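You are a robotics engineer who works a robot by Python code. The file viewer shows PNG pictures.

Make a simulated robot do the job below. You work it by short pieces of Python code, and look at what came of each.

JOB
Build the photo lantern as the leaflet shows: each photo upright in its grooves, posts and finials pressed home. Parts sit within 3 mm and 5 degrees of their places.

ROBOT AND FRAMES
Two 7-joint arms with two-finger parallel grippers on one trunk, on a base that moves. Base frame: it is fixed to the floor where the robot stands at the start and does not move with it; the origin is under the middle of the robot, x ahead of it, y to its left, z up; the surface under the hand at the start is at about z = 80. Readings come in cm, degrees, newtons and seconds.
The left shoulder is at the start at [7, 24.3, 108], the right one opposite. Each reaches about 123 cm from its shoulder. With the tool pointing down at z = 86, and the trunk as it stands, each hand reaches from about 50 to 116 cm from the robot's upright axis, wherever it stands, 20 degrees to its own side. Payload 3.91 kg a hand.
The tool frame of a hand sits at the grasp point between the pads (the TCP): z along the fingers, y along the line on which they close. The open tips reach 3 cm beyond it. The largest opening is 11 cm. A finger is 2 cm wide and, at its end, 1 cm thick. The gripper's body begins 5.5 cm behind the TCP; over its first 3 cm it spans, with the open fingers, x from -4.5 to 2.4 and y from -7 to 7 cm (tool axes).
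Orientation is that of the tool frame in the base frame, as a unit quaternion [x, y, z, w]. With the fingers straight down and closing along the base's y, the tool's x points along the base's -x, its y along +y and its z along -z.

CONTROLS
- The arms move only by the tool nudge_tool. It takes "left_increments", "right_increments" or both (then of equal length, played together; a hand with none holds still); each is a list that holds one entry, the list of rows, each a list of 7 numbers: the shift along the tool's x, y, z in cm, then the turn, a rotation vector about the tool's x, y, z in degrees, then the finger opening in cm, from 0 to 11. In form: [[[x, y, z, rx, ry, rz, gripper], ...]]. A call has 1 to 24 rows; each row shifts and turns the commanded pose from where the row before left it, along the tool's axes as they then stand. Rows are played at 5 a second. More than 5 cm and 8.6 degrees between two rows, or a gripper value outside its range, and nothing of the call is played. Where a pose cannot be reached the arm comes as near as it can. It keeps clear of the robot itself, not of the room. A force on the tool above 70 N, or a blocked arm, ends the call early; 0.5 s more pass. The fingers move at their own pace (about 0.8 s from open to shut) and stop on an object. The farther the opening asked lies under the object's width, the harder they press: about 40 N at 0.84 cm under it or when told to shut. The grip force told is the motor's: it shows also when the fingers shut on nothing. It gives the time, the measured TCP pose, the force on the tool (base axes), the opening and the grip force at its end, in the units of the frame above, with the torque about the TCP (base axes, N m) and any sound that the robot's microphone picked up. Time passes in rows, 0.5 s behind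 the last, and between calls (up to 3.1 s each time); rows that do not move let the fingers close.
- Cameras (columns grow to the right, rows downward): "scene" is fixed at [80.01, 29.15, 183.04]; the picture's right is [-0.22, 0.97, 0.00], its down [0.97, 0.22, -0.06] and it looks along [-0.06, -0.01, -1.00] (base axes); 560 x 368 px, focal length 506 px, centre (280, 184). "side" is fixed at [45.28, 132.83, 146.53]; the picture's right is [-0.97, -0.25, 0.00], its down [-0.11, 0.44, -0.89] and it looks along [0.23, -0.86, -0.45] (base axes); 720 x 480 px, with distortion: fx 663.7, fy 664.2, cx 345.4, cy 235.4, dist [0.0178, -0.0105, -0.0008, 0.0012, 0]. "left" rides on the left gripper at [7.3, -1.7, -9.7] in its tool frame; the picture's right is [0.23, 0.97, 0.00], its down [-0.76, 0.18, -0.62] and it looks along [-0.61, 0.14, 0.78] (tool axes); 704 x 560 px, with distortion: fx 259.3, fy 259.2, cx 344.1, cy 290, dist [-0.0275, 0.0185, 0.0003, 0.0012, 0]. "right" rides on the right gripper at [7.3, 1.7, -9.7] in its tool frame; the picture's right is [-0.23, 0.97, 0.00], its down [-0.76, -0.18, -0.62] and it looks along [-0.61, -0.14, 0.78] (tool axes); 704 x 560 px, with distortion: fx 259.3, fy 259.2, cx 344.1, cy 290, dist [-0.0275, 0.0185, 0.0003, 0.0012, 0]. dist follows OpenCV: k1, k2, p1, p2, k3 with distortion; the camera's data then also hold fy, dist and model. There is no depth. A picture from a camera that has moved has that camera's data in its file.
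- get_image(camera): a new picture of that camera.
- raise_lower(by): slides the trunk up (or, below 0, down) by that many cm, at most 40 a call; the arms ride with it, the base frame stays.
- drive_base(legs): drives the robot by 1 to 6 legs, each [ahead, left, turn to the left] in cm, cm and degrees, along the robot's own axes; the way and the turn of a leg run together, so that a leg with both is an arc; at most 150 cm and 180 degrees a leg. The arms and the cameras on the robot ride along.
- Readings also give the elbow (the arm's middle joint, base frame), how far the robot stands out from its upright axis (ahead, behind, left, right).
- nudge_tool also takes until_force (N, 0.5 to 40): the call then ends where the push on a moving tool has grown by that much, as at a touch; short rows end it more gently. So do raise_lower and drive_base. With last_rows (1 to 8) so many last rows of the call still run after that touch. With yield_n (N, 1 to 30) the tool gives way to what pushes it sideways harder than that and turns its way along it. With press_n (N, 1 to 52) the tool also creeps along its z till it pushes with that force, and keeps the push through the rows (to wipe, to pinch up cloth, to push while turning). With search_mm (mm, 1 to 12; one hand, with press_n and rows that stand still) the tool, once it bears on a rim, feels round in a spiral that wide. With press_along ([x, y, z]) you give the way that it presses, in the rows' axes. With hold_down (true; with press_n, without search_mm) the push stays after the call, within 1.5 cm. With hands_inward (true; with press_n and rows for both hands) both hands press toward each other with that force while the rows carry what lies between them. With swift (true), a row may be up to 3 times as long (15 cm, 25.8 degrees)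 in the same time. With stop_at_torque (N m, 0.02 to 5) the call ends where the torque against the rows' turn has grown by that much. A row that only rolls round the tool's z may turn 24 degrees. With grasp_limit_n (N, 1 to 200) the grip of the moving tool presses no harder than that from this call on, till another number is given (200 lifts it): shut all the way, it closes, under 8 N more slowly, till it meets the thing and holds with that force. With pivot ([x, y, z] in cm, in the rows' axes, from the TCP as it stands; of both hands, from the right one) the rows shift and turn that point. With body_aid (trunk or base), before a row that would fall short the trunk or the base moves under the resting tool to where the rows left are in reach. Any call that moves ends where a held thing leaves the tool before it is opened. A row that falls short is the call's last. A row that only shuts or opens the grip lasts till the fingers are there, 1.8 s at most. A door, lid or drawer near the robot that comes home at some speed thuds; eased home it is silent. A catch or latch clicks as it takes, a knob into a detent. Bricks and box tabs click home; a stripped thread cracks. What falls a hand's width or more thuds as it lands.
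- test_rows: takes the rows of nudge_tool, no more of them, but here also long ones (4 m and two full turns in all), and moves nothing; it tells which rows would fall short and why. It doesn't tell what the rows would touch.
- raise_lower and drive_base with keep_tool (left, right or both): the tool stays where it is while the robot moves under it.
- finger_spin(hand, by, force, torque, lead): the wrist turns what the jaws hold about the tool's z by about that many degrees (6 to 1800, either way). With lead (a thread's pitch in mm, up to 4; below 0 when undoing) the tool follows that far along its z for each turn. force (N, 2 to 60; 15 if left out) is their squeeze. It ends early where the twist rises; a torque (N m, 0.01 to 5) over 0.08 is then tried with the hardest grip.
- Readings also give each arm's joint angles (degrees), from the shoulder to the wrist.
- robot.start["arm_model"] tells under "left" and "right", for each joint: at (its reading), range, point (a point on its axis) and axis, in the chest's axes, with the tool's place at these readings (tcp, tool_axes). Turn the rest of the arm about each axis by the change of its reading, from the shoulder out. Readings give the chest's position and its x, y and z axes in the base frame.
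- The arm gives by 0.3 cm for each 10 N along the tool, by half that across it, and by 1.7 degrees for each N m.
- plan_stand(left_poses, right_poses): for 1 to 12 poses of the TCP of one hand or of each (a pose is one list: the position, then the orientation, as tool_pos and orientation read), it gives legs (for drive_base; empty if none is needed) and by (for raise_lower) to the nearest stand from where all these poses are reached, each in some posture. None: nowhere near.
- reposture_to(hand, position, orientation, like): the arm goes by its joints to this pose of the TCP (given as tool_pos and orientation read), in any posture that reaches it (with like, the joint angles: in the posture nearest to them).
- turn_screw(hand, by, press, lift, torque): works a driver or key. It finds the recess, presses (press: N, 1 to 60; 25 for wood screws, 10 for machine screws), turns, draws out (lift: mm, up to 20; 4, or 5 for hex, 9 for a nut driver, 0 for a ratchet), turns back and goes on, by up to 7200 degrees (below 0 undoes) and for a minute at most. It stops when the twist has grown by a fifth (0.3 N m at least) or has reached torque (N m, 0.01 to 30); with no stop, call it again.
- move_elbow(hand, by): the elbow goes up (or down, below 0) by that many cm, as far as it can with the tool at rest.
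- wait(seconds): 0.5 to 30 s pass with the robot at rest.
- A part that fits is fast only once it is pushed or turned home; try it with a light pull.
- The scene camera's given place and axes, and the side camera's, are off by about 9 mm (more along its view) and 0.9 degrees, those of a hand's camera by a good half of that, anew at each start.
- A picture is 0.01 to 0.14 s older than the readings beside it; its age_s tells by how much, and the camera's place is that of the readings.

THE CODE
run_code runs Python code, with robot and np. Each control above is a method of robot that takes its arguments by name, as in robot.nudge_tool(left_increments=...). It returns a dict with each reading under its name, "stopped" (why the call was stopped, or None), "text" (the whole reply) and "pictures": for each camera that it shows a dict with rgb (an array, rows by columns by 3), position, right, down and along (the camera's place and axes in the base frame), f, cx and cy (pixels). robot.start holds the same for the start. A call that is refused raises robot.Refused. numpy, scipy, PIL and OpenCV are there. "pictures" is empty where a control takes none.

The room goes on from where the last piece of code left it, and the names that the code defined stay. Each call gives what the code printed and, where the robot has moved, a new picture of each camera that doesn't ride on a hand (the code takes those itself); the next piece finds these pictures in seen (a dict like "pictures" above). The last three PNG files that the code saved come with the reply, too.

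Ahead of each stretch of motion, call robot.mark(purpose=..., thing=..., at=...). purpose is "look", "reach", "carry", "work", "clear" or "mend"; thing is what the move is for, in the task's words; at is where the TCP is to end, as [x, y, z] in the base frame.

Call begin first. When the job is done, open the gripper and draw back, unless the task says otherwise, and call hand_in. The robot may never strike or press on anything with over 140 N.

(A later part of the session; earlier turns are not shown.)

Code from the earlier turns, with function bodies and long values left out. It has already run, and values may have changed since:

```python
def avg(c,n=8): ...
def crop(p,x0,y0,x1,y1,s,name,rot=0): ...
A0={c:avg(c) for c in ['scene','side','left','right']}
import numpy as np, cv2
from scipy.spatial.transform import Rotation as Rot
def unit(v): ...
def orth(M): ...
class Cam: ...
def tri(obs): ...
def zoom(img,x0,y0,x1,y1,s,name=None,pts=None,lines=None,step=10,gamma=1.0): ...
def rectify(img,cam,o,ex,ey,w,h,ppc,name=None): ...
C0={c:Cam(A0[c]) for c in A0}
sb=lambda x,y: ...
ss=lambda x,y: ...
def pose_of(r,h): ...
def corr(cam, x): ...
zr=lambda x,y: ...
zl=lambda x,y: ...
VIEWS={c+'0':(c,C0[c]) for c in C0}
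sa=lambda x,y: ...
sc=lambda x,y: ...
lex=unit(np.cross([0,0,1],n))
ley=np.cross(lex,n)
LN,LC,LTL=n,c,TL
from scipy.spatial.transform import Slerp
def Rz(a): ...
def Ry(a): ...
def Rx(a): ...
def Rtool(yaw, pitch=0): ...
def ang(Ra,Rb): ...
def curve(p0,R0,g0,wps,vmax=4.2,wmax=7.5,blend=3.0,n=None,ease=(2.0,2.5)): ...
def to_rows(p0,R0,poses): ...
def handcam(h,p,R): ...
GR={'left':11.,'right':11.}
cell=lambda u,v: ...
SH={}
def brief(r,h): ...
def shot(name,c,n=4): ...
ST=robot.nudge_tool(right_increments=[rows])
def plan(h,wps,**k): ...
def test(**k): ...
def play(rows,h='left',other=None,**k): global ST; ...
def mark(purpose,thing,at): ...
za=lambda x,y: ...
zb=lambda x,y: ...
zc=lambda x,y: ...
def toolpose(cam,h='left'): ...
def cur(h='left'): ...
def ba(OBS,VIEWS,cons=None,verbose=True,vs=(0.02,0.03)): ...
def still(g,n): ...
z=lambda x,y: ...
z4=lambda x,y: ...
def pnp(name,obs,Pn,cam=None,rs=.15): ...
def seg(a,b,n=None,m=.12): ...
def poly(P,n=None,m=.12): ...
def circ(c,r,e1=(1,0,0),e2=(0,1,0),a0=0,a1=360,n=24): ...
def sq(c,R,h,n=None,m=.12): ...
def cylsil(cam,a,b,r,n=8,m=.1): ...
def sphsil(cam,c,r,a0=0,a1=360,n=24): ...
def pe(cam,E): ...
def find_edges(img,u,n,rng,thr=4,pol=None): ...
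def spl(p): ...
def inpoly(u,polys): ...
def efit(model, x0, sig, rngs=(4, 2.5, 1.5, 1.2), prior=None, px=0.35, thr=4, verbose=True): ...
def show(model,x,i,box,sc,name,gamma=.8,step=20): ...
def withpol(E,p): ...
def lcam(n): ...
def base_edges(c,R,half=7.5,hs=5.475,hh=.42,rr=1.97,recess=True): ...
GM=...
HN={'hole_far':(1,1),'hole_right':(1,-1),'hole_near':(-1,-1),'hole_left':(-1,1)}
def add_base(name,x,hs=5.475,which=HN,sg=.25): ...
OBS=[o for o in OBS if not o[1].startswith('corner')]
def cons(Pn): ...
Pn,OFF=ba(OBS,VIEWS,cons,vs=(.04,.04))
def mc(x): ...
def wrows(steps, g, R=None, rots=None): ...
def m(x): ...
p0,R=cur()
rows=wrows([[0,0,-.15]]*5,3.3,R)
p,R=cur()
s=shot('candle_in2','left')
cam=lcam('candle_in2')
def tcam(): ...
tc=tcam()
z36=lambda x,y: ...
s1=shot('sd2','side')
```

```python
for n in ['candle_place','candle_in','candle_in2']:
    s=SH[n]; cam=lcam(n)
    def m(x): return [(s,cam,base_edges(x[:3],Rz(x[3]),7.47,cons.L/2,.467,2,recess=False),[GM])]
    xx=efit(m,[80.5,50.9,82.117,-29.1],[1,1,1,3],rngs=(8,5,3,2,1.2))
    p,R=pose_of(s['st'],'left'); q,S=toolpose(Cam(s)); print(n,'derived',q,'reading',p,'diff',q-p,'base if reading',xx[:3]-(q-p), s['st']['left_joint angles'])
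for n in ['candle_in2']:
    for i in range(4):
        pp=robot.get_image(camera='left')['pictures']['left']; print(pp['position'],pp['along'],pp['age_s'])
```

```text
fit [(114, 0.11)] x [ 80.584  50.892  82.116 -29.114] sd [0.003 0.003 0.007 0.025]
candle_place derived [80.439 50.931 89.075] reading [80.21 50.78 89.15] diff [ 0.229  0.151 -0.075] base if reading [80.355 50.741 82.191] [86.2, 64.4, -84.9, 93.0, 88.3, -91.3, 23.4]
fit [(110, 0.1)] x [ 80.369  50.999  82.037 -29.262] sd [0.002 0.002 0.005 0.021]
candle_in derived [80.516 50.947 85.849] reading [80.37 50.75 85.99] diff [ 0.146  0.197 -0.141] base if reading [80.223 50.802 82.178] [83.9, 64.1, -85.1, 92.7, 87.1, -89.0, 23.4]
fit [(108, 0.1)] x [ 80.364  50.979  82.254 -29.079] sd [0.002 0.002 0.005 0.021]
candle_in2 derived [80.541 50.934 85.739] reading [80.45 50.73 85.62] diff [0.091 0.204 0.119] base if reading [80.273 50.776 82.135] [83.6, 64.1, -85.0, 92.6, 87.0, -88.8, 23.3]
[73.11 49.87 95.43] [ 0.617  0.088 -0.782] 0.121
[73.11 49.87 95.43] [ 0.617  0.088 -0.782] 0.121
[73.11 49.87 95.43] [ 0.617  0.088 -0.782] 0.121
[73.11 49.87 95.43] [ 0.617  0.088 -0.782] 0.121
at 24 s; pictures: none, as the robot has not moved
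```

```python
BIAS=np.array([-0.16,0.17,0.03])
def fused(s):
    q,S=toolpose(Cam(s)); p,R=pose_of(s['st'],'left')
    Rm=orth(R+1.3*S); return (q+p+R@BIAS)/2,Rm
def gcam(s): return handcam('left',*fused(s))
def lcam(n): return corr(gcam(SH[n]),OFF['left'])
def cur(h='left'):
    if h!='left': return pose_of(ST,h)
    s=dict(robot.get_image(camera='left')['pictures']['left']); s['st']=ST; return fused(s)
SH['left0']=A0['left']; SH['left0']['st']=robot.start
for v in VIEWS:
    if VIEWS[v][0]=='left': VIEWS[v]=('left',gcam(SH[v]))
Pn,OFF=ba(OBS,VIEWS,cons,vs=(.06,.07)); cons(Pn); print('spacing',cons.L,np.mean([Pn[k] for k in HN],0),Pn['trayNL'],Pn['post1ten'],Pn['post1pin'])
u=unit((Pn['post1pin']-Pn['post1ten'])*[1,1,0]); yaw=np.degrees(np.arctan2(u[1],u[0]))
gp=Pn['post1ten']+8*u; gp[2]=82.1; Rg=Rtool(yaw,-30); hov=gp-2.1*Rg[:,2]+[0,0,3.6]
p,R=cur()
r1=still(6,2)+to_rows(p,R,curve(p,R,6,[(p+[0,0,7],R,6),(hov+[0,2,4],Rg,3),(hov,Rg,2.4)],blend=3))
t=robot.test_rows(left_increments=[r1])['text']; print(t,len(r1),hov)
```

```text
cost 69.6 382 {'prior': 0.68, 'scene0': 0.68, 'side0': 0.71, 'left0': 0.48, 'right0': 0.52, 'candle_pre': 0.42, 'candle_grip': 0.44, 'candle_pre2': 0.47, 'candle_place': 0.42, 'candle_grip2': 0.62, 'fing': 1.15, 'cons': 0.2}
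{'scene': array([ 0.48 , -0.83 , -0.133,  0.277,  0.119, -0.029]), 'side': array([-0.174, -0.155, -0.095,  0.807, -0.175,  0.236]), 'left': array([ 0.443,  0.02 ,  0.773, -0.477,  0.124,  0.051]), 'right': array([ 0.673,  0.052, -0.247,  0.401,  0.046,  0.282])} [-0.043  0.109] cam in tool [ 6.916 -1.156 -9.107]
spacing 10.825349671941225 [80.482 50.907 82.122] [63.614 39.743 80.357] [64.321 37.319 82.514] [82.702 35.63  82.576]
every row is in reach 11 [73.333 36.491 87.519]
at 24 s; pictures: scene, side
```

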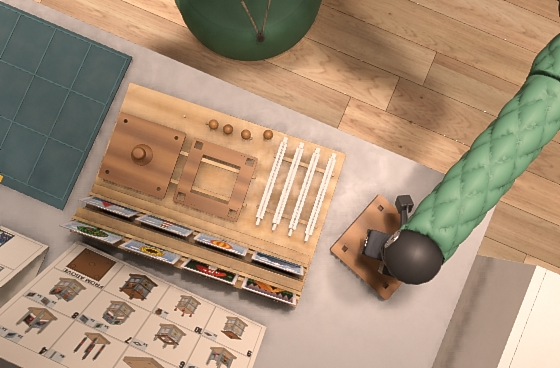

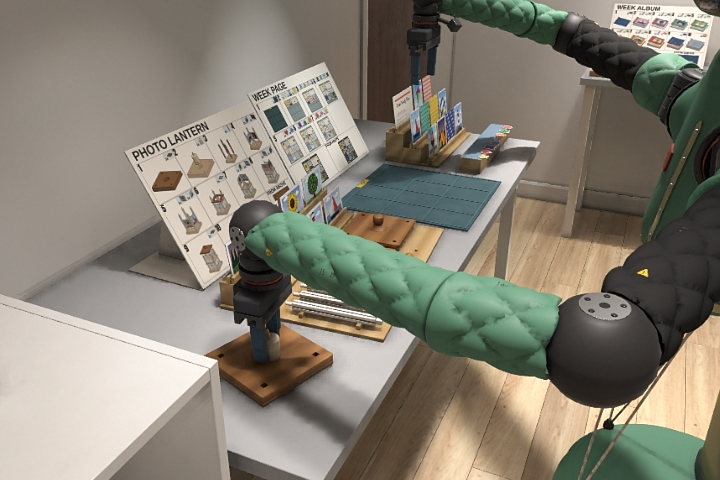

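```python
p,R=cur()
mark('clear','candle',p+[0,0,6])
play(still(5.5,2)+to_rows(p,R,curve(p,R,5.5,[(p+[0,0,6],R,5.5)],ease=(1.5,1))))
mark('reach','post',hov)
play(plan('left',[(hov+[0,3,4.5],Rg,3),(hov,Rg,2.4)],blend=4))
s=shot('p1_hover','left'); print(cur()[0]-hov,ang(cur()[1],Rg)); zoom(s,0,0,704,400,2.25,'a.png',step=50)
```

```text
left [80.2, 50.39, 91.71] [0.044, 0.999, -0.002, 0.0] F [-0.5, 0.1, -0.8] T [0.01, -0.03, 0.0] w 5.5 ff 0.1 J [86.4, 64.0, -82.5, 93.1, 88.5, -93.9, 23.9] elb [33.94, 71.32, 107.61] stop None t 25.8
["left joints allow a turn about the tool's z of: [190.0, -140.0]", 'stops so far: 1, the hardest at 76 N']
left [73.14, 36.69, 87.67] [0.044, 0.965, 0.015, -0.259] F [-0.1, 0.1, 0.7] T [-0.02, -0.03, 0.0] w 2.35 ff 0.1 J [95.3, 53.6, -100.7, 95.3, 109.9, -107.3, 37.5] elb [41.61, 65.48, 110.19] stop None t 28.3
["left joints allow a turn about the tool's z of: [210.0, -140.0]", 'stops so far: 1, the hardest at 76 N']
[-0.006  0.346  0.028] 0.3220452559616344
at 28 s; pictures: scene, side, a.png
```

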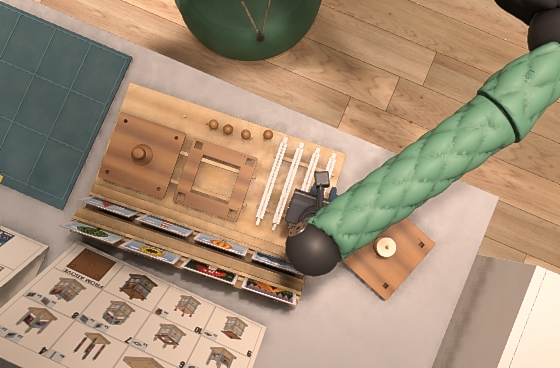

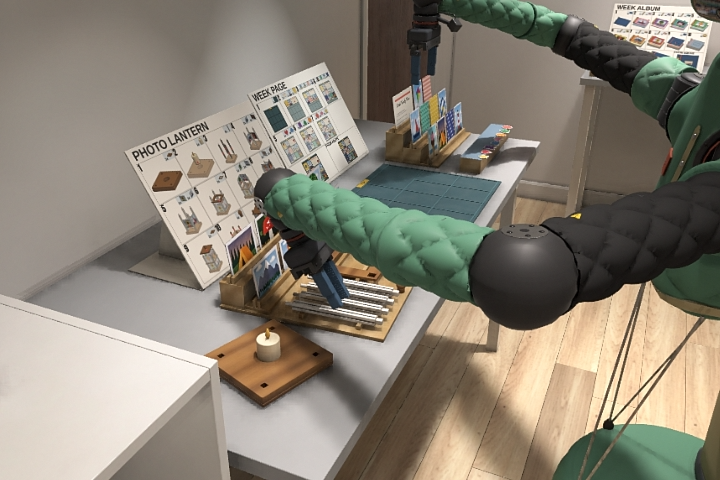

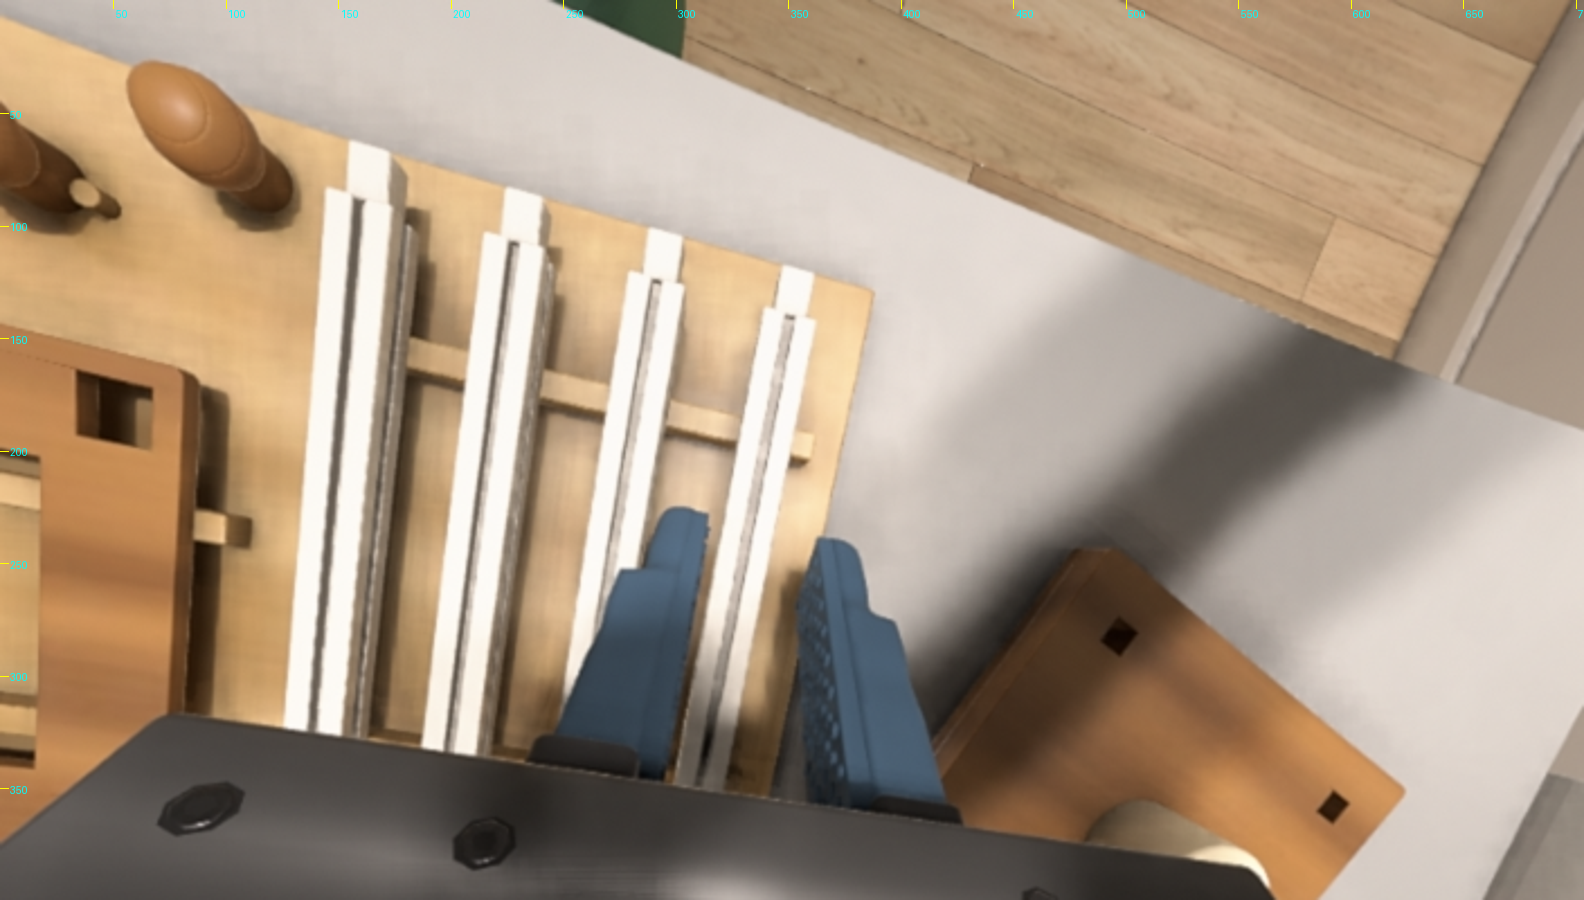

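```python
s=SH['p1_hover']
zoom(s,130,50,400,220,5.8,'a.png',gamma=1.6)
zoom(s,400,230,640,400,5,'b.png',gamma=.6)
zoom(s,0,10,150,260,5,'c.png',gamma=.9)
```

```text
at 28 s; pictures: a.png, b.png, c.png
```

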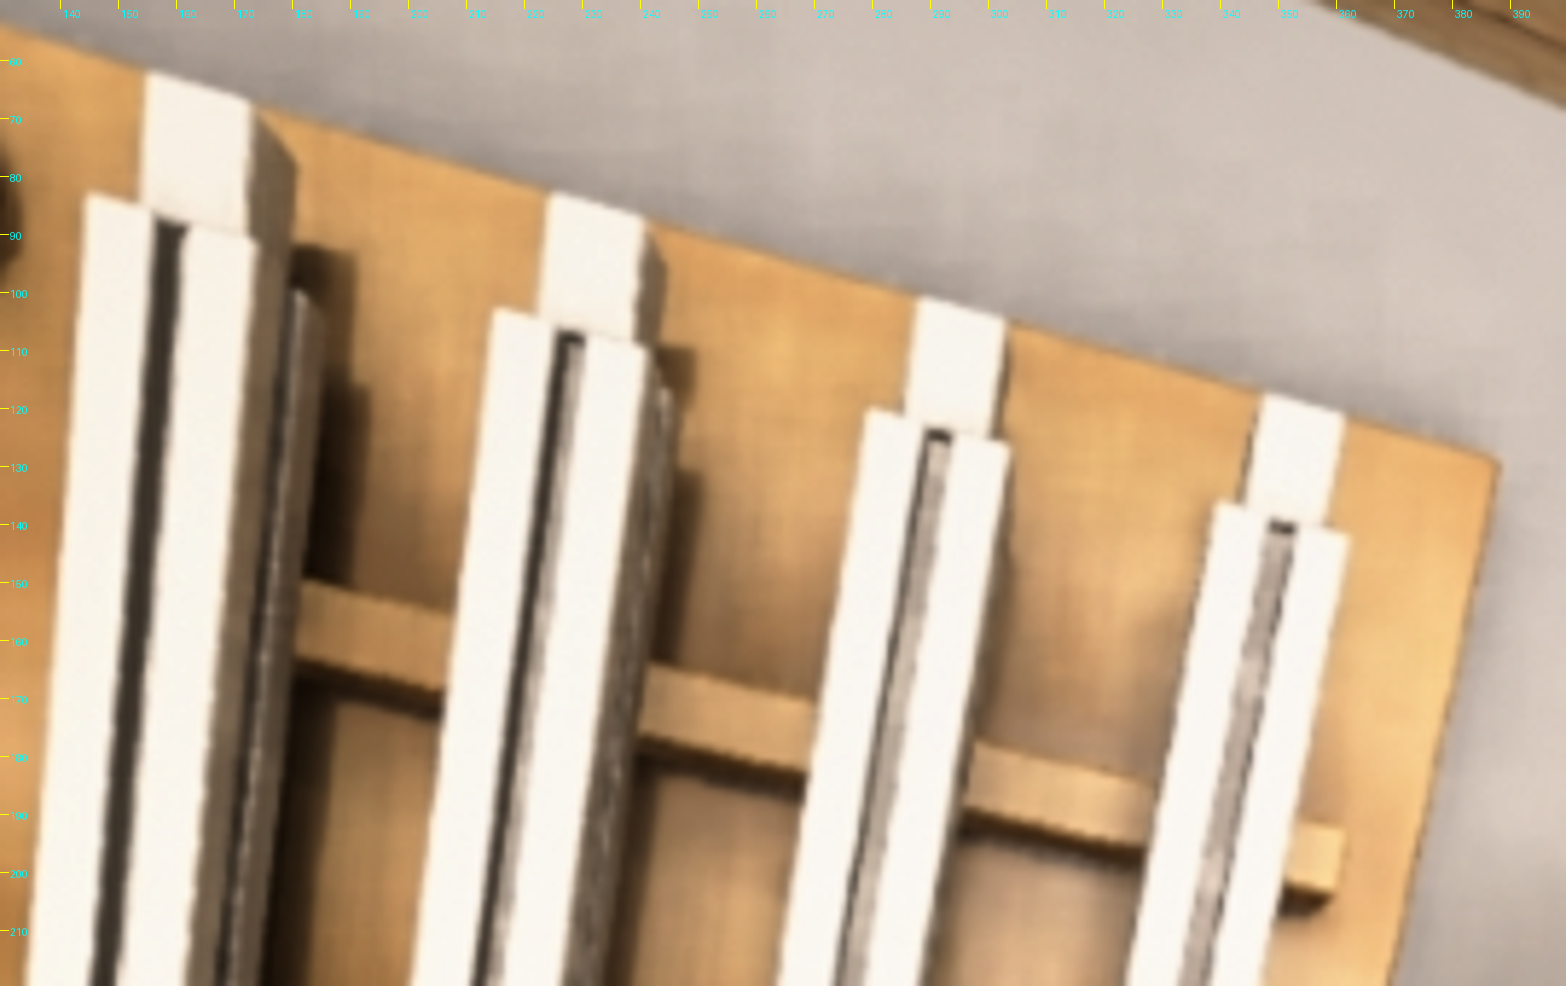

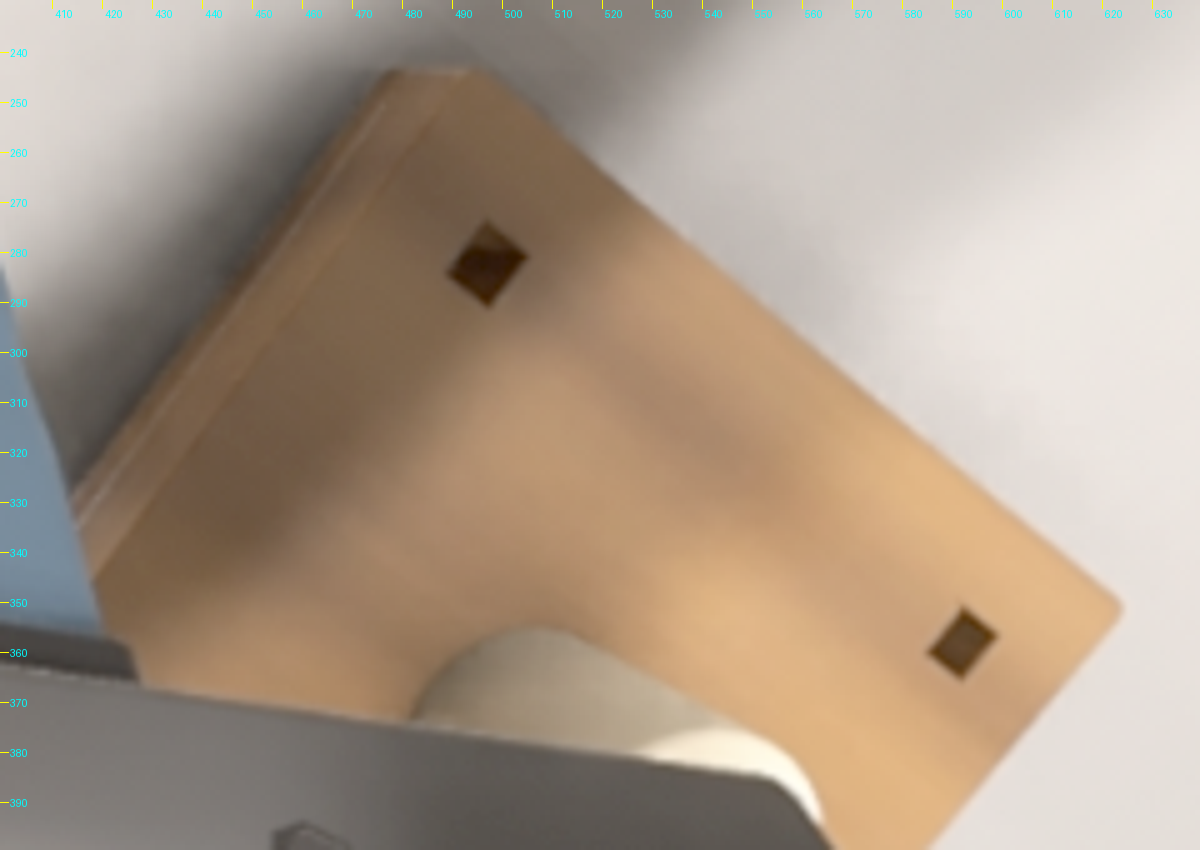

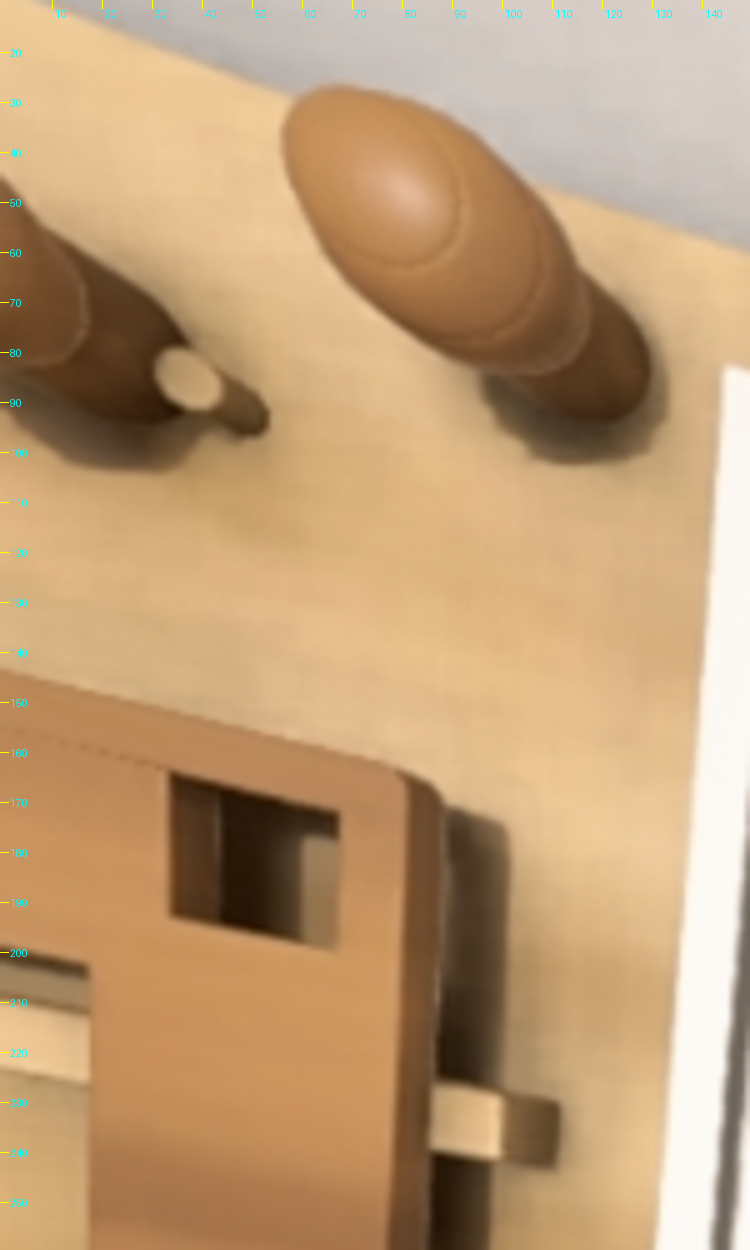

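```python
for nm,s in (('before',A0['scene']),('now',shot('sc2','scene',8))):
    cam=corr(C0['scene'],OFF['scene'])
    def m(x): return [(s,cam,base_edges(np.r_[x[:2],82.1],Rz(x[2]),7.47,5.41,.467,2,recess=False),[[(300,225),(345,225),(345,275),(300,275)]])]
    print(nm); efit(m,[80.5,50.9,-29.1],[1,1,3],rngs=(2,1.2,1))
ZP=lambda x0,y0,sc:(lambda x,y:(x0+x/sc-.5,y0+y/sc-.5))
f1=ZP(130,50,5.8); f2=ZP(400,230,5); f3=ZP(0,10,5); f4=ZP(0,0,4)
VIEWS['p1_hover']=('left',gcam(SH['p1_hover']))
new=dict(trayNL=f1(1500,461),frameNL=f3(255,862),s1a=f1(1217,501),s1b=f1(1350,535),s2a=f1(867,407),s2b=f1(1011,442),s3a=f1(494,309),s3b=f1(650,348),s4a=f1(87,191),s4b=f1(257,240),
  t1a=f1(1263,394),t1b=f1(1345,414),t2a=f1(919,295),t2b=f1(1007,318),t3a=f1(551,191),t3b=f1(646,217),t4a=f1(147,70),t4b=f1(251,100))
for k,uv in new.items(): OBS.append(('p1_hover',k,uv,.35))
for k,p in dict(s1a=(587,352),s1b=(640,364),s2a=(443,296),s2b=(502,312),s3a=(285,233),s3b=(350,254),s4a=(105,161),s4b=(181,186),t1a=(596,301),t1b=(632,310),t2a=(446,242),t2b=(486,255),t3a=(284,177),t3b=(328,193),t4a=(101,99),t4b=(151,118)).items(): OBS.append(('left0',k,zl(*p),.6))
for k,p in dict(s4a=(1073,362),s4b=(1143,393),s3a=(1255,415),s3b=(1323,438),s2a=(1430,452),s2b=(1508,480),t4a=(1150,305),t4b=(1192,319),t3a=(1332,352),t3b=(1378,364),t2a=(1518,390),t2b=(1566,404)).items():
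    if k[0]=='t': OBS.append(('candle_pre',k,zb(*p),.8))
cons0=cons
def cons(Pn):
    r=cons0(Pn); cons.L=cons0.L if hasattr(cons0,'L') else None
    for g in ([f's{i}{a}' for i in(1,2,3,4) for a in 'ab'],[f't{i}{a}' for i in(1,2,3,4) for a in 'ab']):
        z=np.array([Pn[n][2] for n in g]); r+=list((z-z.mean())/.02)
    return r
Pn,OFF=ba(OBS,VIEWS,cons,vs=(.06,.07))
print('spacing',np.linalg.norm(Pn['hole_far']-Pn['hole_near'])/2**.5)
for i in(1,2,3,4): print(i,'shaft',(Pn[f's{i}a']+Pn[f's{i}b'])/2,np.linalg.norm(Pn[f's{i}a']-Pn[f's{i}b']),'tenon',(Pn[f't{i}a']+Pn[f't{i}b'])/2,np.linalg.norm(Pn[f't{i}a']-Pn[f't{i}b']))
cam=lcam('p1_hover'); print(cam.onz(f2(487,264),Pn['hole_near'][2]),cam.onz(f2(962,643),Pn['hole_near'][2]),Pn['hole_near'],Pn['hole_left'],Pn['trayNL'])
```

```text
before
fit [(145, 0.12)] x [ 80.429  50.919 -29.121] sd [0.009 0.009 0.082]
now
fit [(110, 0.16)] x [ 80.335  50.908 -29.05 ] sd [0.012 0.011 0.113]
cost 83.9 484 {'prior': 0.7, 'scene0': 0.85, 'side0': 0.69, 'left0': 0.6, 'right0': 0.53, 'candle_pre': 0.38, 'candle_grip': 0.46, 'candle_pre2': 0.46, 'candle_place': 0.44, 'candle_grip2': 0.62, 'p1_hover': 0.21, 'fing': 1.15, 'cons': 0.2}
{'scene': array([ 0.465, -0.696, -0.194,  0.352,  0.141, -0.017]), 'side': array([-0.233, -0.172, -0.174,  0.802, -0.152,  0.191]), 'left': array([ 0.449,  0.019,  0.767, -0.487,  0.107,  0.021]), 'right': array([ 0.707,  0.082, -0.278,  0.427, -0.   ,  0.281])} [-0.043  0.11 ] cam in tool [ 6.922 -1.152 -9.112]
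spacing 10.832708449752127
1 shaft [65.533 37.287 83.051] 1.3448793897641025 tenon [64.353 37.401 82.798] 0.8387992371310579
2 shaft [65.201 33.909 83.049] 1.3652262573769718 tenon [64.018 34.022 82.8  ] 0.847773338578408
3 shaft [64.9   30.542 83.049] 1.3796769736028487 tenon [63.707 30.655 82.803] 0.8499714462415935
4 shaft [64.568 27.159 83.05 ] 1.3680460197834252 tenon [63.379 27.267 82.803] 0.8387153338251304
[72.951 48.962 82.122] [78.214 58.424 82.122] [73.12  48.826 82.122] [78.38  58.292 82.116] [63.558 39.958 80.553]
at 28 s; pictures: none, as the robot has not moved
```

```python
PW,TW,TLN,PZ=0.675,0.42,1.19,82.38
def gmask(w,held=False):
    tc=tcam(); M=[[(0,372),(72,314),(560,380),(640,470),(704,500),(704,560),(0,560)]]
    for sg in(1,-1):
        P=np.array([[x,sg*(w/2+y),z] for x in(-1.15,1.15) for y,z in((0,3.15),(1.15,3.15),(1.65,.2),(2.0,-4.5),(0,-4.5))])
        M.append([tuple(q) for q in cv2.convexHull(tc.proj(P).astype(np.float32))[:,0]])
    return M
def post_top(T,u,up,L1=15):
    # edges of the face whose normal is up; T tenon tip on the axis, u along the post
    v=np.cross(up,u); P=lambda a,b,c:T+a*u+b*v+c*up; E=[]
    for sg in(1,-1):
        E+=[seg(P(TLN,sg*PW,PW),P(L1,sg*PW,PW),30,.03),seg(P(0,sg*TW,TW),P(TLN-.1,sg*TW,TW),5,.2),seg(P(TLN,sg*TW*1.15,PW),P(TLN,sg*PW*.85,PW),2,.1)]
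    E.append(seg(P(0,-TW,TW),P(0,TW,TW),5,.25)); return np.vstack(E)
def fit_lying(name,T0,yaw0,w,z=PZ,out='a.png'):
    s=SH[name]; cam=lcam(name); M=gmask(w)
    def m(x): return [(s,cam,post_top(np.r_[x[:2],z],Rz(x[2])[:,0],np.array([0,0,1.])),M)]
    x=efit(m,[T0[0],T0[1],yaw0],[.5,.5,2],rngs=(4,2.5,1.5,1.2)); show(m,x,0,(240,60,440,370),4,out,gamma=1.3); return x
TEN={i:np.r_[((Pn[f't{i}a']+Pn[f't{i}b'])/2)[:2],PZ] for i in(1,2,3,4)}
x=fit_lying('p1_hover',TEN[1],-5.4,2.35)
def grasp_post(x,i):
    u=Rz(x[2])[:,0]; Rg=Rtool(x[2],-30); tgt=np.r_[x[:2],PZ]+8*u-1.8*Rg[:,2]
    p,R=cur(); d=tgt-p; print('move',d); mark('reach','post',tgt)
    rows=to_rows(p,R,curve(p,R,GR['left'],[(p+[d[0],d[1],-1],Rg,2.4),(tgt,Rg,2.4)],vmax=1,blend=.5,ease=(1,1.5)))+still(0,2)
    play(rows,until_force=6); s=shot(f'p{i}_grip','left'); print(cur()[0]-tgt,ang(cur()[1],Rg))
if abs(x[1]-TEN[1][1])<.3:
    grasp_post(x,1); xg=fit_lying('p1_grip',x,x[2],1.3,out='b.png')
```

```text
fit [(75, 0.11)] x [64.322 37.537 -5.581] sd [0.006 0.005 0.047]
move [-0.147 -0.166 -3.608]
left [73.12, 36.5, 84.04] [0.045, 0.964, 0.011, -0.26] F [0.3, 0.1, 0.7] T [0.0, 0.05, 0.0] w 1.31 ff 39.3 J [94.2, 53.2, -102.6, 94.9, 109.2, -104.5, 36.6] elb [42.29, 65.32, 109.3] stop None t 30.8
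["left joints allow a turn about the tool's z of: [210.0, -140.0]", 'stops so far: 1, the hardest at 76 N']
[ 0.121 -0.054  0.021] 0.32879835858457424
fit [(48, 0.12)] x [64.355 37.444 -5.289] sd [0.005 0.004 0.048]
at 31 s; pictures: scene, side, a.png, b.png
```

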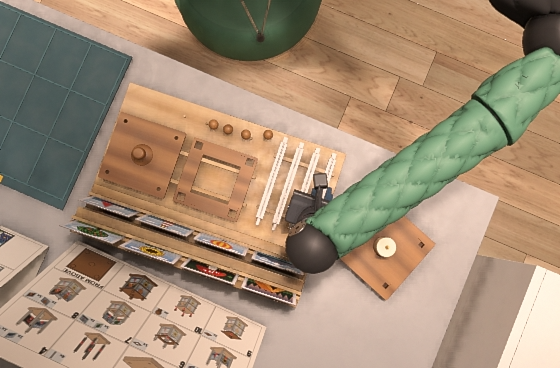

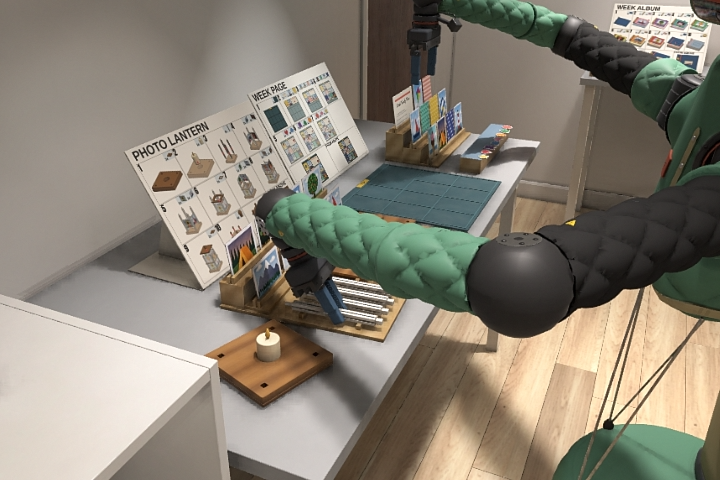

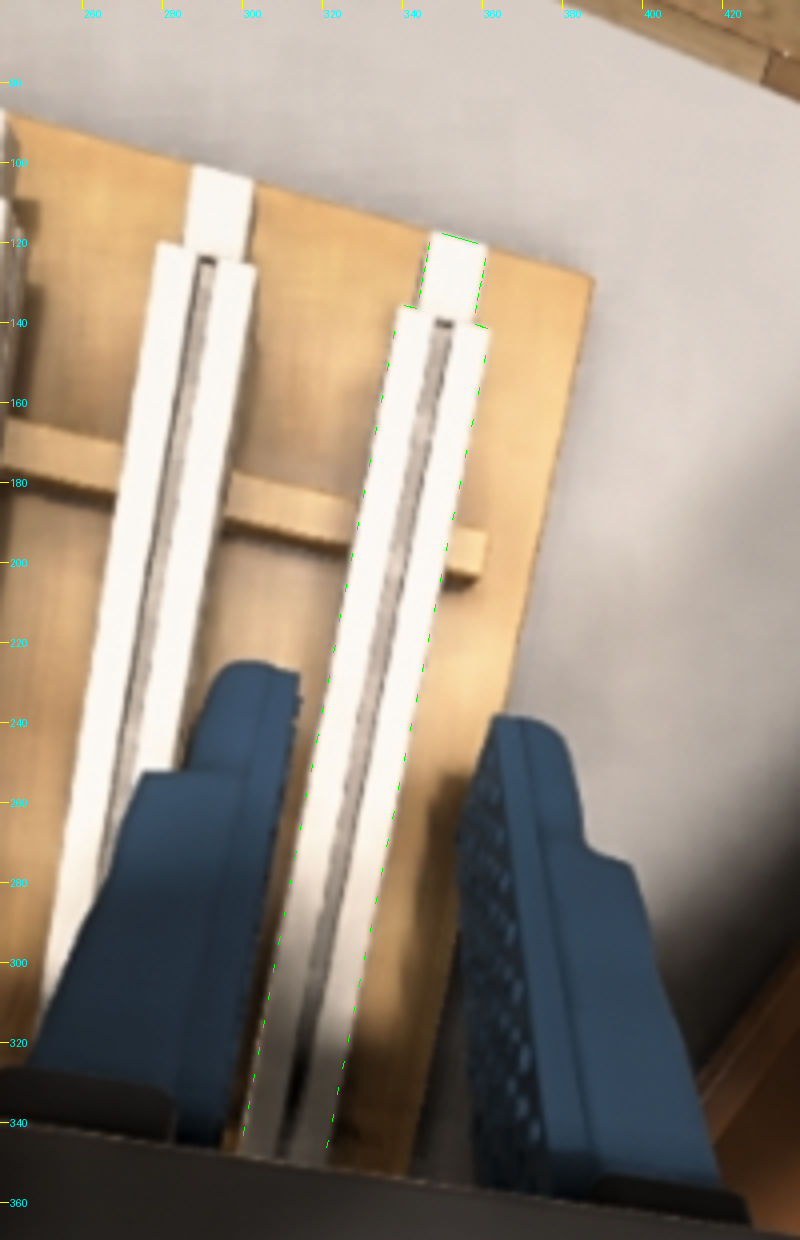

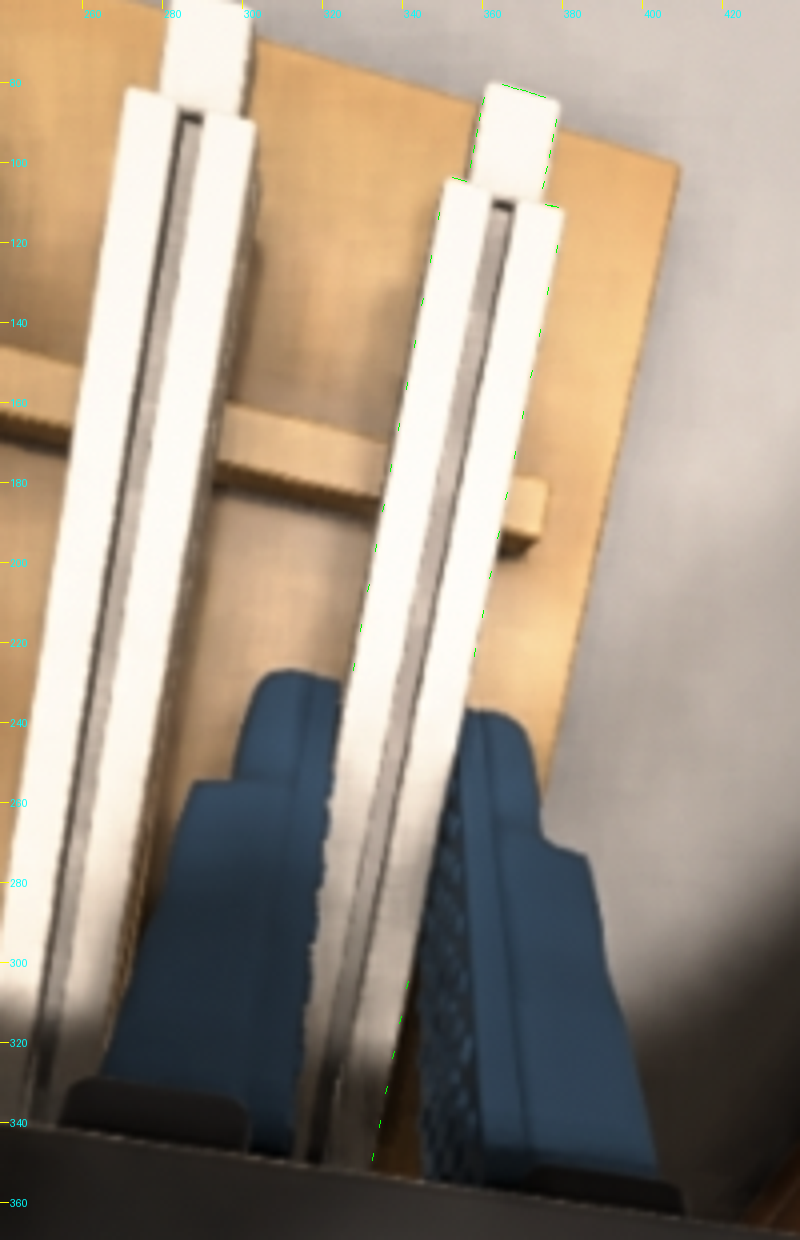

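```python
UP=np.array([0,0,1.])
LY={i:fit_lying('p1_hover',TEN[i]+[-.03,.12,0],-5.5,2.35) for i in (2,3,4)}
def inhand_post(name,x0,others):
    s=SH[name]; cam0=lcam(name); M=gmask(1.35); p,R=fused(s); dz=0
    if others:
        def m(x):
            cam=cam0.copy(pos=cam0.pos+x[:3])
            return [(s,cam,np.vstack([post_top(np.r_[LY[i][:2],PZ],Rz(LY[i][2])[:,0],UP) for i in others]),M)]
        d=efit(m,[0,0,0],[.15,.15,.1],rngs=(4,2.5,1.5,1.2)); dz=d[2]
    xg=fit_lying(name,x0,x0[2],1.35,z=PZ-dz,out='b.png')
    T=R.T@(np.r_[xg[:2],PZ-dz]-p); F=R.T@Rz(xg[2])
    print('tenon in tool',T,'u',F[:,0],'up',F[:,2]); return T,F
HT,HF=inhand_post('p1_grip',xg,(2,3,4))
# crude collision model
def boxpts(lo,hi,st=1.2):
    g=np.meshgrid(*[np.linspace(a,b,max(2,int(np.ceil((b-a)/st))+1)) for a,b in zip(lo,hi)]); P=np.stack([v.ravel() for v in g],1)
    return P[(np.isclose(P,lo)|np.isclose(P,hi)).any(1)]
def gripper_pts(w):
    sp=np.random.RandomState(0).randn(150,3); sp=sp/np.linalg.norm(sp,axis=1,keepdims=True)*5.8+[0,0,-19]
    cy=np.array([[4.3*np.cos(a),4.3*np.sin(a),z] for a in np.arange(0,6.28,.3) for z in np.arange(-18,-10,1.2)])
    return dict(fing=np.vstack([boxpts([-1,w/2,0],[1,w/2+1,3],.7),boxpts([-1,-w/2-1,0],[1,-w/2,3],.7),boxpts([-1.1,w/2,-5.5],[1.1,w/2+1.6,0.2],.7),boxpts([-1.1,-w/2-1.6,-5.5],[1.1,-w/2,.2],.7)]),
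      body=boxpts([-4.5,-7,-11],[2.4,7,-5.5],.7),cam=np.vstack([boxpts([6.2,-3.4,-12],[9.6,0.4,-8.3],.8),boxpts([3,-2.5,-15],[8,.5,-12])]),wrist=np.vstack([sp,cy]))
TR=Rz(-5.5); t0=np.array([63.56,39.96,0])
def tbox(x0,x1,y0,y1,z0,z1): return (t0+TR@np.array([(x0+x1)/2,(y0+y1)/2,(z0+z1)/2]),TR,np.array([x1-x0,y1-y0,z1-z0])/2)
BX=np.array([80.35,50.95,82.12]); BY=-29.1; HS=5.415
OBST=dict(tray=tbox(0,32,-47.3,0,79,80.5),parts=tbox(.5,21,-47,-4.5,80,83.2),fins=tbox(0.5,4,-30,-15,80,83.6),knob=tbox(11,14,-42,-39,80,85.2),
 row1=tbox(24.3,26.2,-47,-1,80,89.3),row2=tbox(29.3,31.3,-47,-1,80,93.3),
 leaf=(LTL+lex*45+ley*15.2+[0,.5,.5],np.array([lex,ley,LN]).T,np.array([45,15.2,.3])),cab=(np.array([77.4,73.7,0])+Rz(-14)@np.array([20,25,49.]),Rz(-14),np.array([20,25,49.])),
 base=(BX-[0,0,1],Rz(BY),np.array([7.5,7.5,1])),candle=(BX+[0,0,2.5],np.eye(3),np.array([1.9,1.9,2.7])))
def clear(poses,held=None,skip=(),thr=2.5):
    best={}
    for k,(p,R,g) in enumerate(poses):
        G=gripper_pts(max(g,0) if held is None else held[1])
        if held is not None: G['held']=held[0]
        for gn,P in G.items():
            W=p+P@R.T
            for on,(c,S,h) in OBST.items():
                if on in skip: continue
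                q=np.abs((W-c)@S)-h; d=(np.linalg.norm(np.maximum(q,0),axis=1)+np.minimum(q.max(1),0)).min()
                if d<best.get((gn,on),(thr,))[0]: best[(gn,on)]=(round(float(d),2),k)
    print('clearances',best,'of',len(poses))
def dense(p,R,poses):
    out=[]; a=(p,R,poses[0][2])
    for b in poses:
        out+=[((a[0]+b[0])/2,orth(a[1]+b[1]),b[2]),b]; a=b
    return out
def post_pose(hole,h,T,F,bx=None,by=None):
    bx=BX if bx is None else bx; by=BY if by is None else by; B=Rz(by)
    W=np.array([UP,B[:,1],-B[:,0]]).T; R=W@F.T
    return bx+B@np.array([HN[hole][0]*HS,HN[hole][1]*HS,h])-R@T,R
def carry_post(hole,T,F,via):
    p,R=cur(); q,S=post_pose(hole,1.0,T,F); sl=Slerp([0,1],Rot.from_matrix([R,S])); B=Rz(BY)
    poses=curve(p,R,0,[(p+[0,0,3],R,0),(p*.6+q*.4+via,sl(.5).as_matrix(),0),(q+[0,0,4]-B[:,0]*1.5,sl(.93).as_matrix(),0),(q,S,0)],blend=4)
    held=T+boxpts([0,-.7,-.7],[18.6,.7,.7],.7)@F.T
    clear(dense(p,R,poses),(held,1.3)); return to_rows(p,R,poses),q,S
rows,q,S=carry_post('hole_far',HT,HF,np.array([-2,0,11.])); print(len(rows),q); test(left=rows)
```

```text
fit [(50, 0.16)] x [64.001 34.156 -5.58 ] sd [0.006 0.006 0.069]
fit [(75, 0.28)] x [63.676 30.77  -5.496] sd [0.006 0.005 0.04 ]
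fit [(74, 0.35)] x [63.352 27.382 -5.473] sd [0.006 0.005 0.039]
fit [(189, 0.22)] x [-0.046  0.107 -0.011] sd [0.004 0.003 0.005]
fit [(49, 0.13)] x [64.361 37.442 -5.297] sd [0.005 0.004 0.048]
tenon in tool [6.985 0.001 5.855] u [-0.865 -0.    -0.501] up [ 0.501 -0.002 -0.865]
clearances {('fing', 'tray'): (1.15, 0), ('fing', 'parts'): (0.44, 0), ('held', 'tray'): (1.98, 0), ('held', 'parts'): (1.37, 0), ('held', 'candle'): (-0.01, 22), ('held', 'base'): (1.0, 29)} of 30
15 [86.347 53.814 92.098]
every row is in reach
at 31 s; pictures: scene, side, a.png, b.png
```

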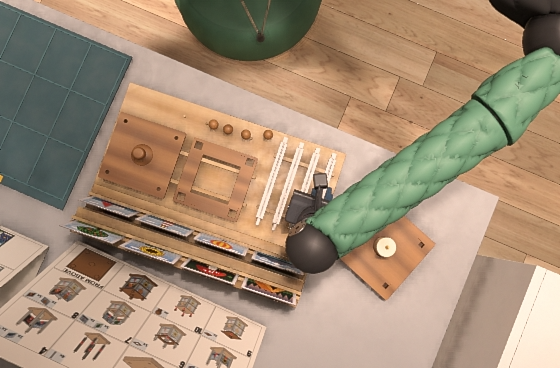

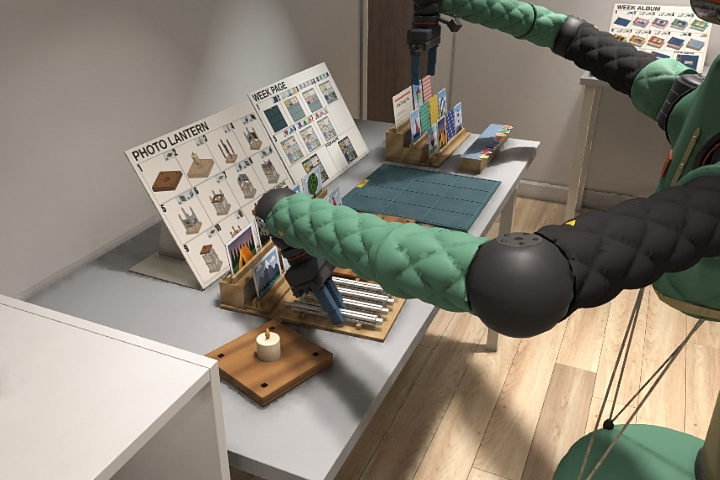

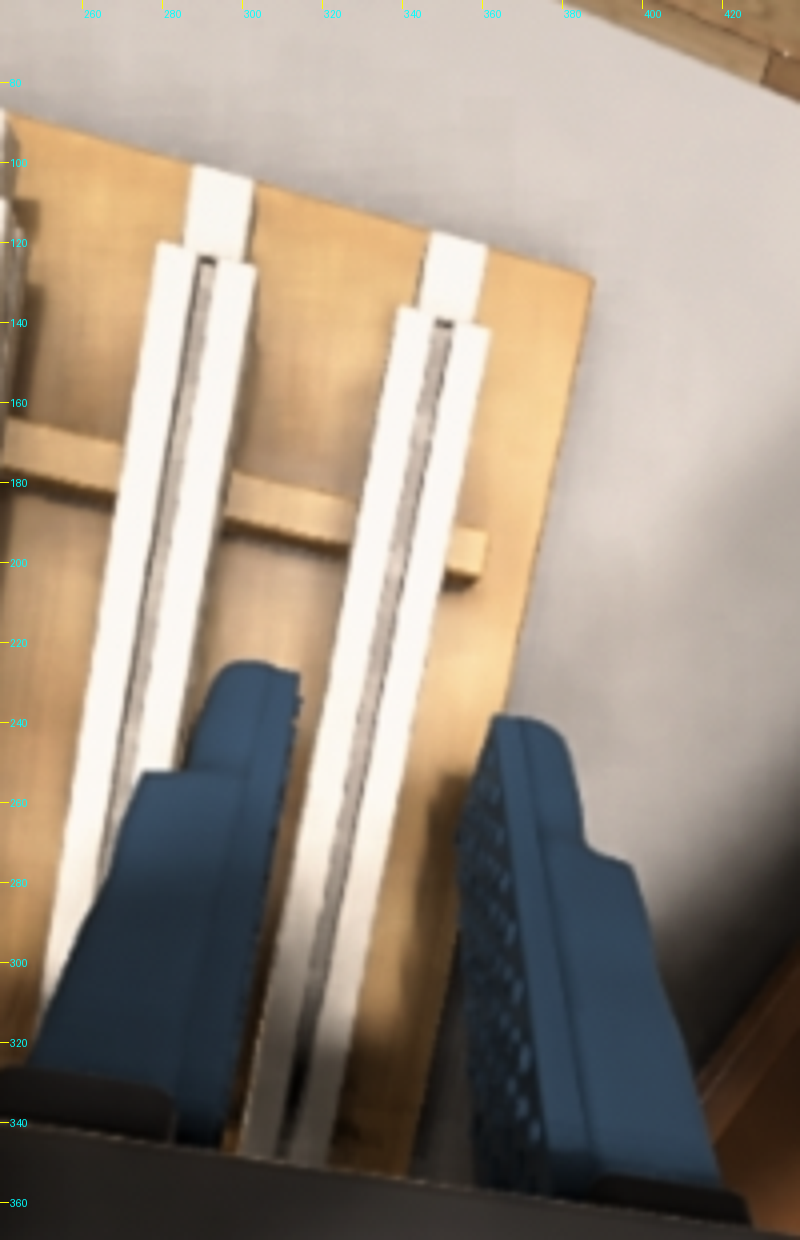

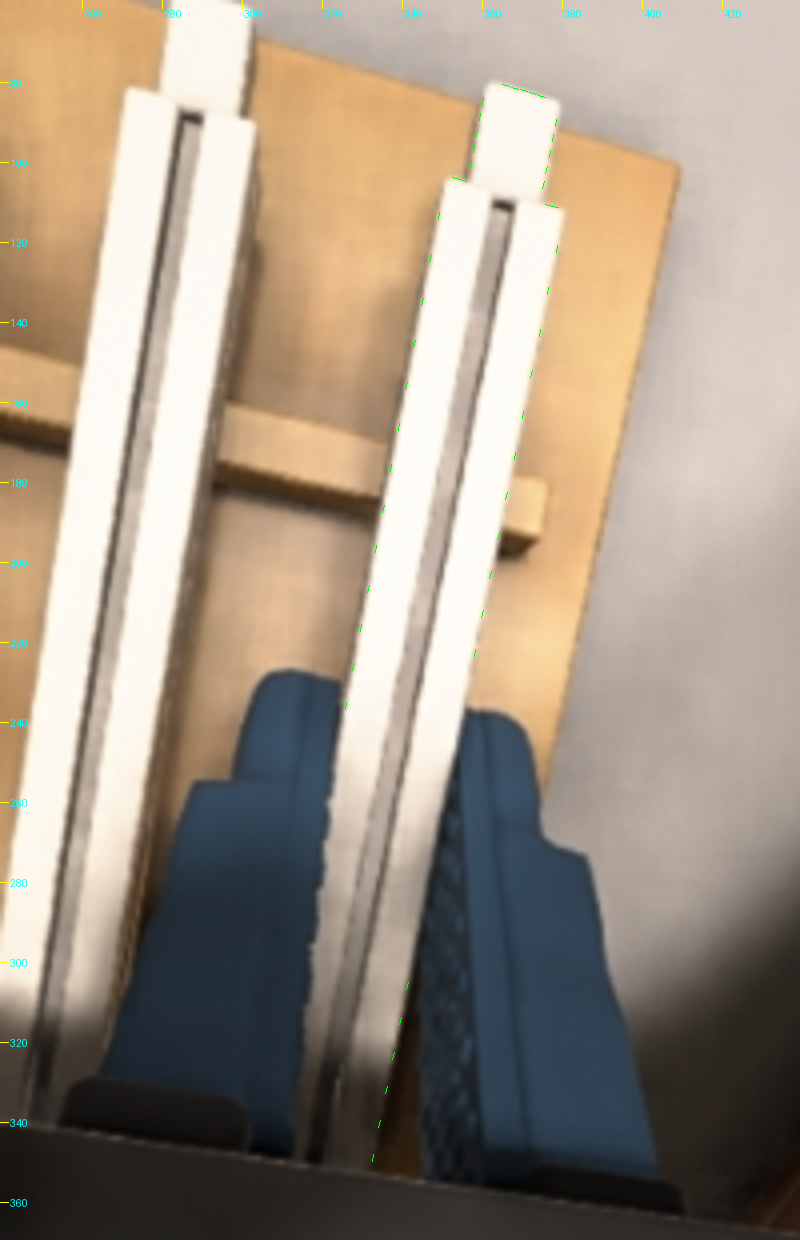

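```python
def carry_post(hole,T,F,via,hi=7.5,back=0.5,h=1.0):
    p,R=cur(); q,S=post_pose(hole,h,T,F); sl=Slerp([0,1],Rot.from_matrix([R,S])); B=Rz(BY)
    poses=curve(p,R,0,[(p+[0,0,3],R,0),(p*.6+q*.4+via,sl(.45).as_matrix(),0),(q+[0,0,hi]-B[:,0]*back,sl(.9).as_matrix(),0),(q,S,0)],blend=3,ease=(2,3))
    held=T+boxpts([0,-.7,-.7],[18.6,.7,.7],.7)@F.T
    clear(dense(p,R,poses),(held,1.3),skip=('tray',)); return to_rows(p,R,poses),q,S
rows,q,S=carry_post('hole_far',HT,HF,np.array([-1,1,11.])); print(len(rows),q)
```

```text
clearances {('fing', 'parts'): (0.44, 0), ('held', 'parts'): (1.37, 0), ('held', 'base'): (1.0, 31)} of 32
16 [86.347 53.814 92.098]
at 31 s; pictures: none, as the robot has not moved
```

```python
mark('carry','post',q); play(rows); s=shot('p1_over','left'); p,R=cur(); print(p-q,np.degrees(Rot.from_matrix(R@S.T).as_rotvec()))
cam=lcam('p1_over')
def lines_of(cam,E):
    u,n=pe(cam,E); t=np.c_[n[:,1],-n[:,0]]; return [(a-b*.9,a+b*.9) for a,b in zip(u,t)]
E=np.vstack([base_edges(BX,Rz(BY),7.47,HS,.467,2,recess=False),post_top(p+R@HT,R@HF[:,0],R@HF[:,2])])
zoom(s,0,0,704,400,2.25,'a.png',step=50,lines=lines_of(cam,E))
zoom(s,320,40,430,130,12,'b.png',lines=lines_of(cam,E))
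```

```text
left [86.5, 53.81, 92.22] [0.22, 0.838, -0.129, 0.482] F [-0.2, 1.3, -1.0] T [-0.01, 0.02, 0.01] w 1.31 ff 40.1 J [84.0, 76.2, -88.1, 96.7, 105.3, -27.3, -20.0] elb [23.82, 75.84, 105.89] stop None t 35.2
["left joints allow a turn about the tool's z of: [150.0, -220.0]", 'stops so far: 1, the hardest at 76 N']
[0.326 0.089 0.178] [-0.226  0.125 -0.291]
at 35 s; pictures: scene, side, a.png, b.png
```

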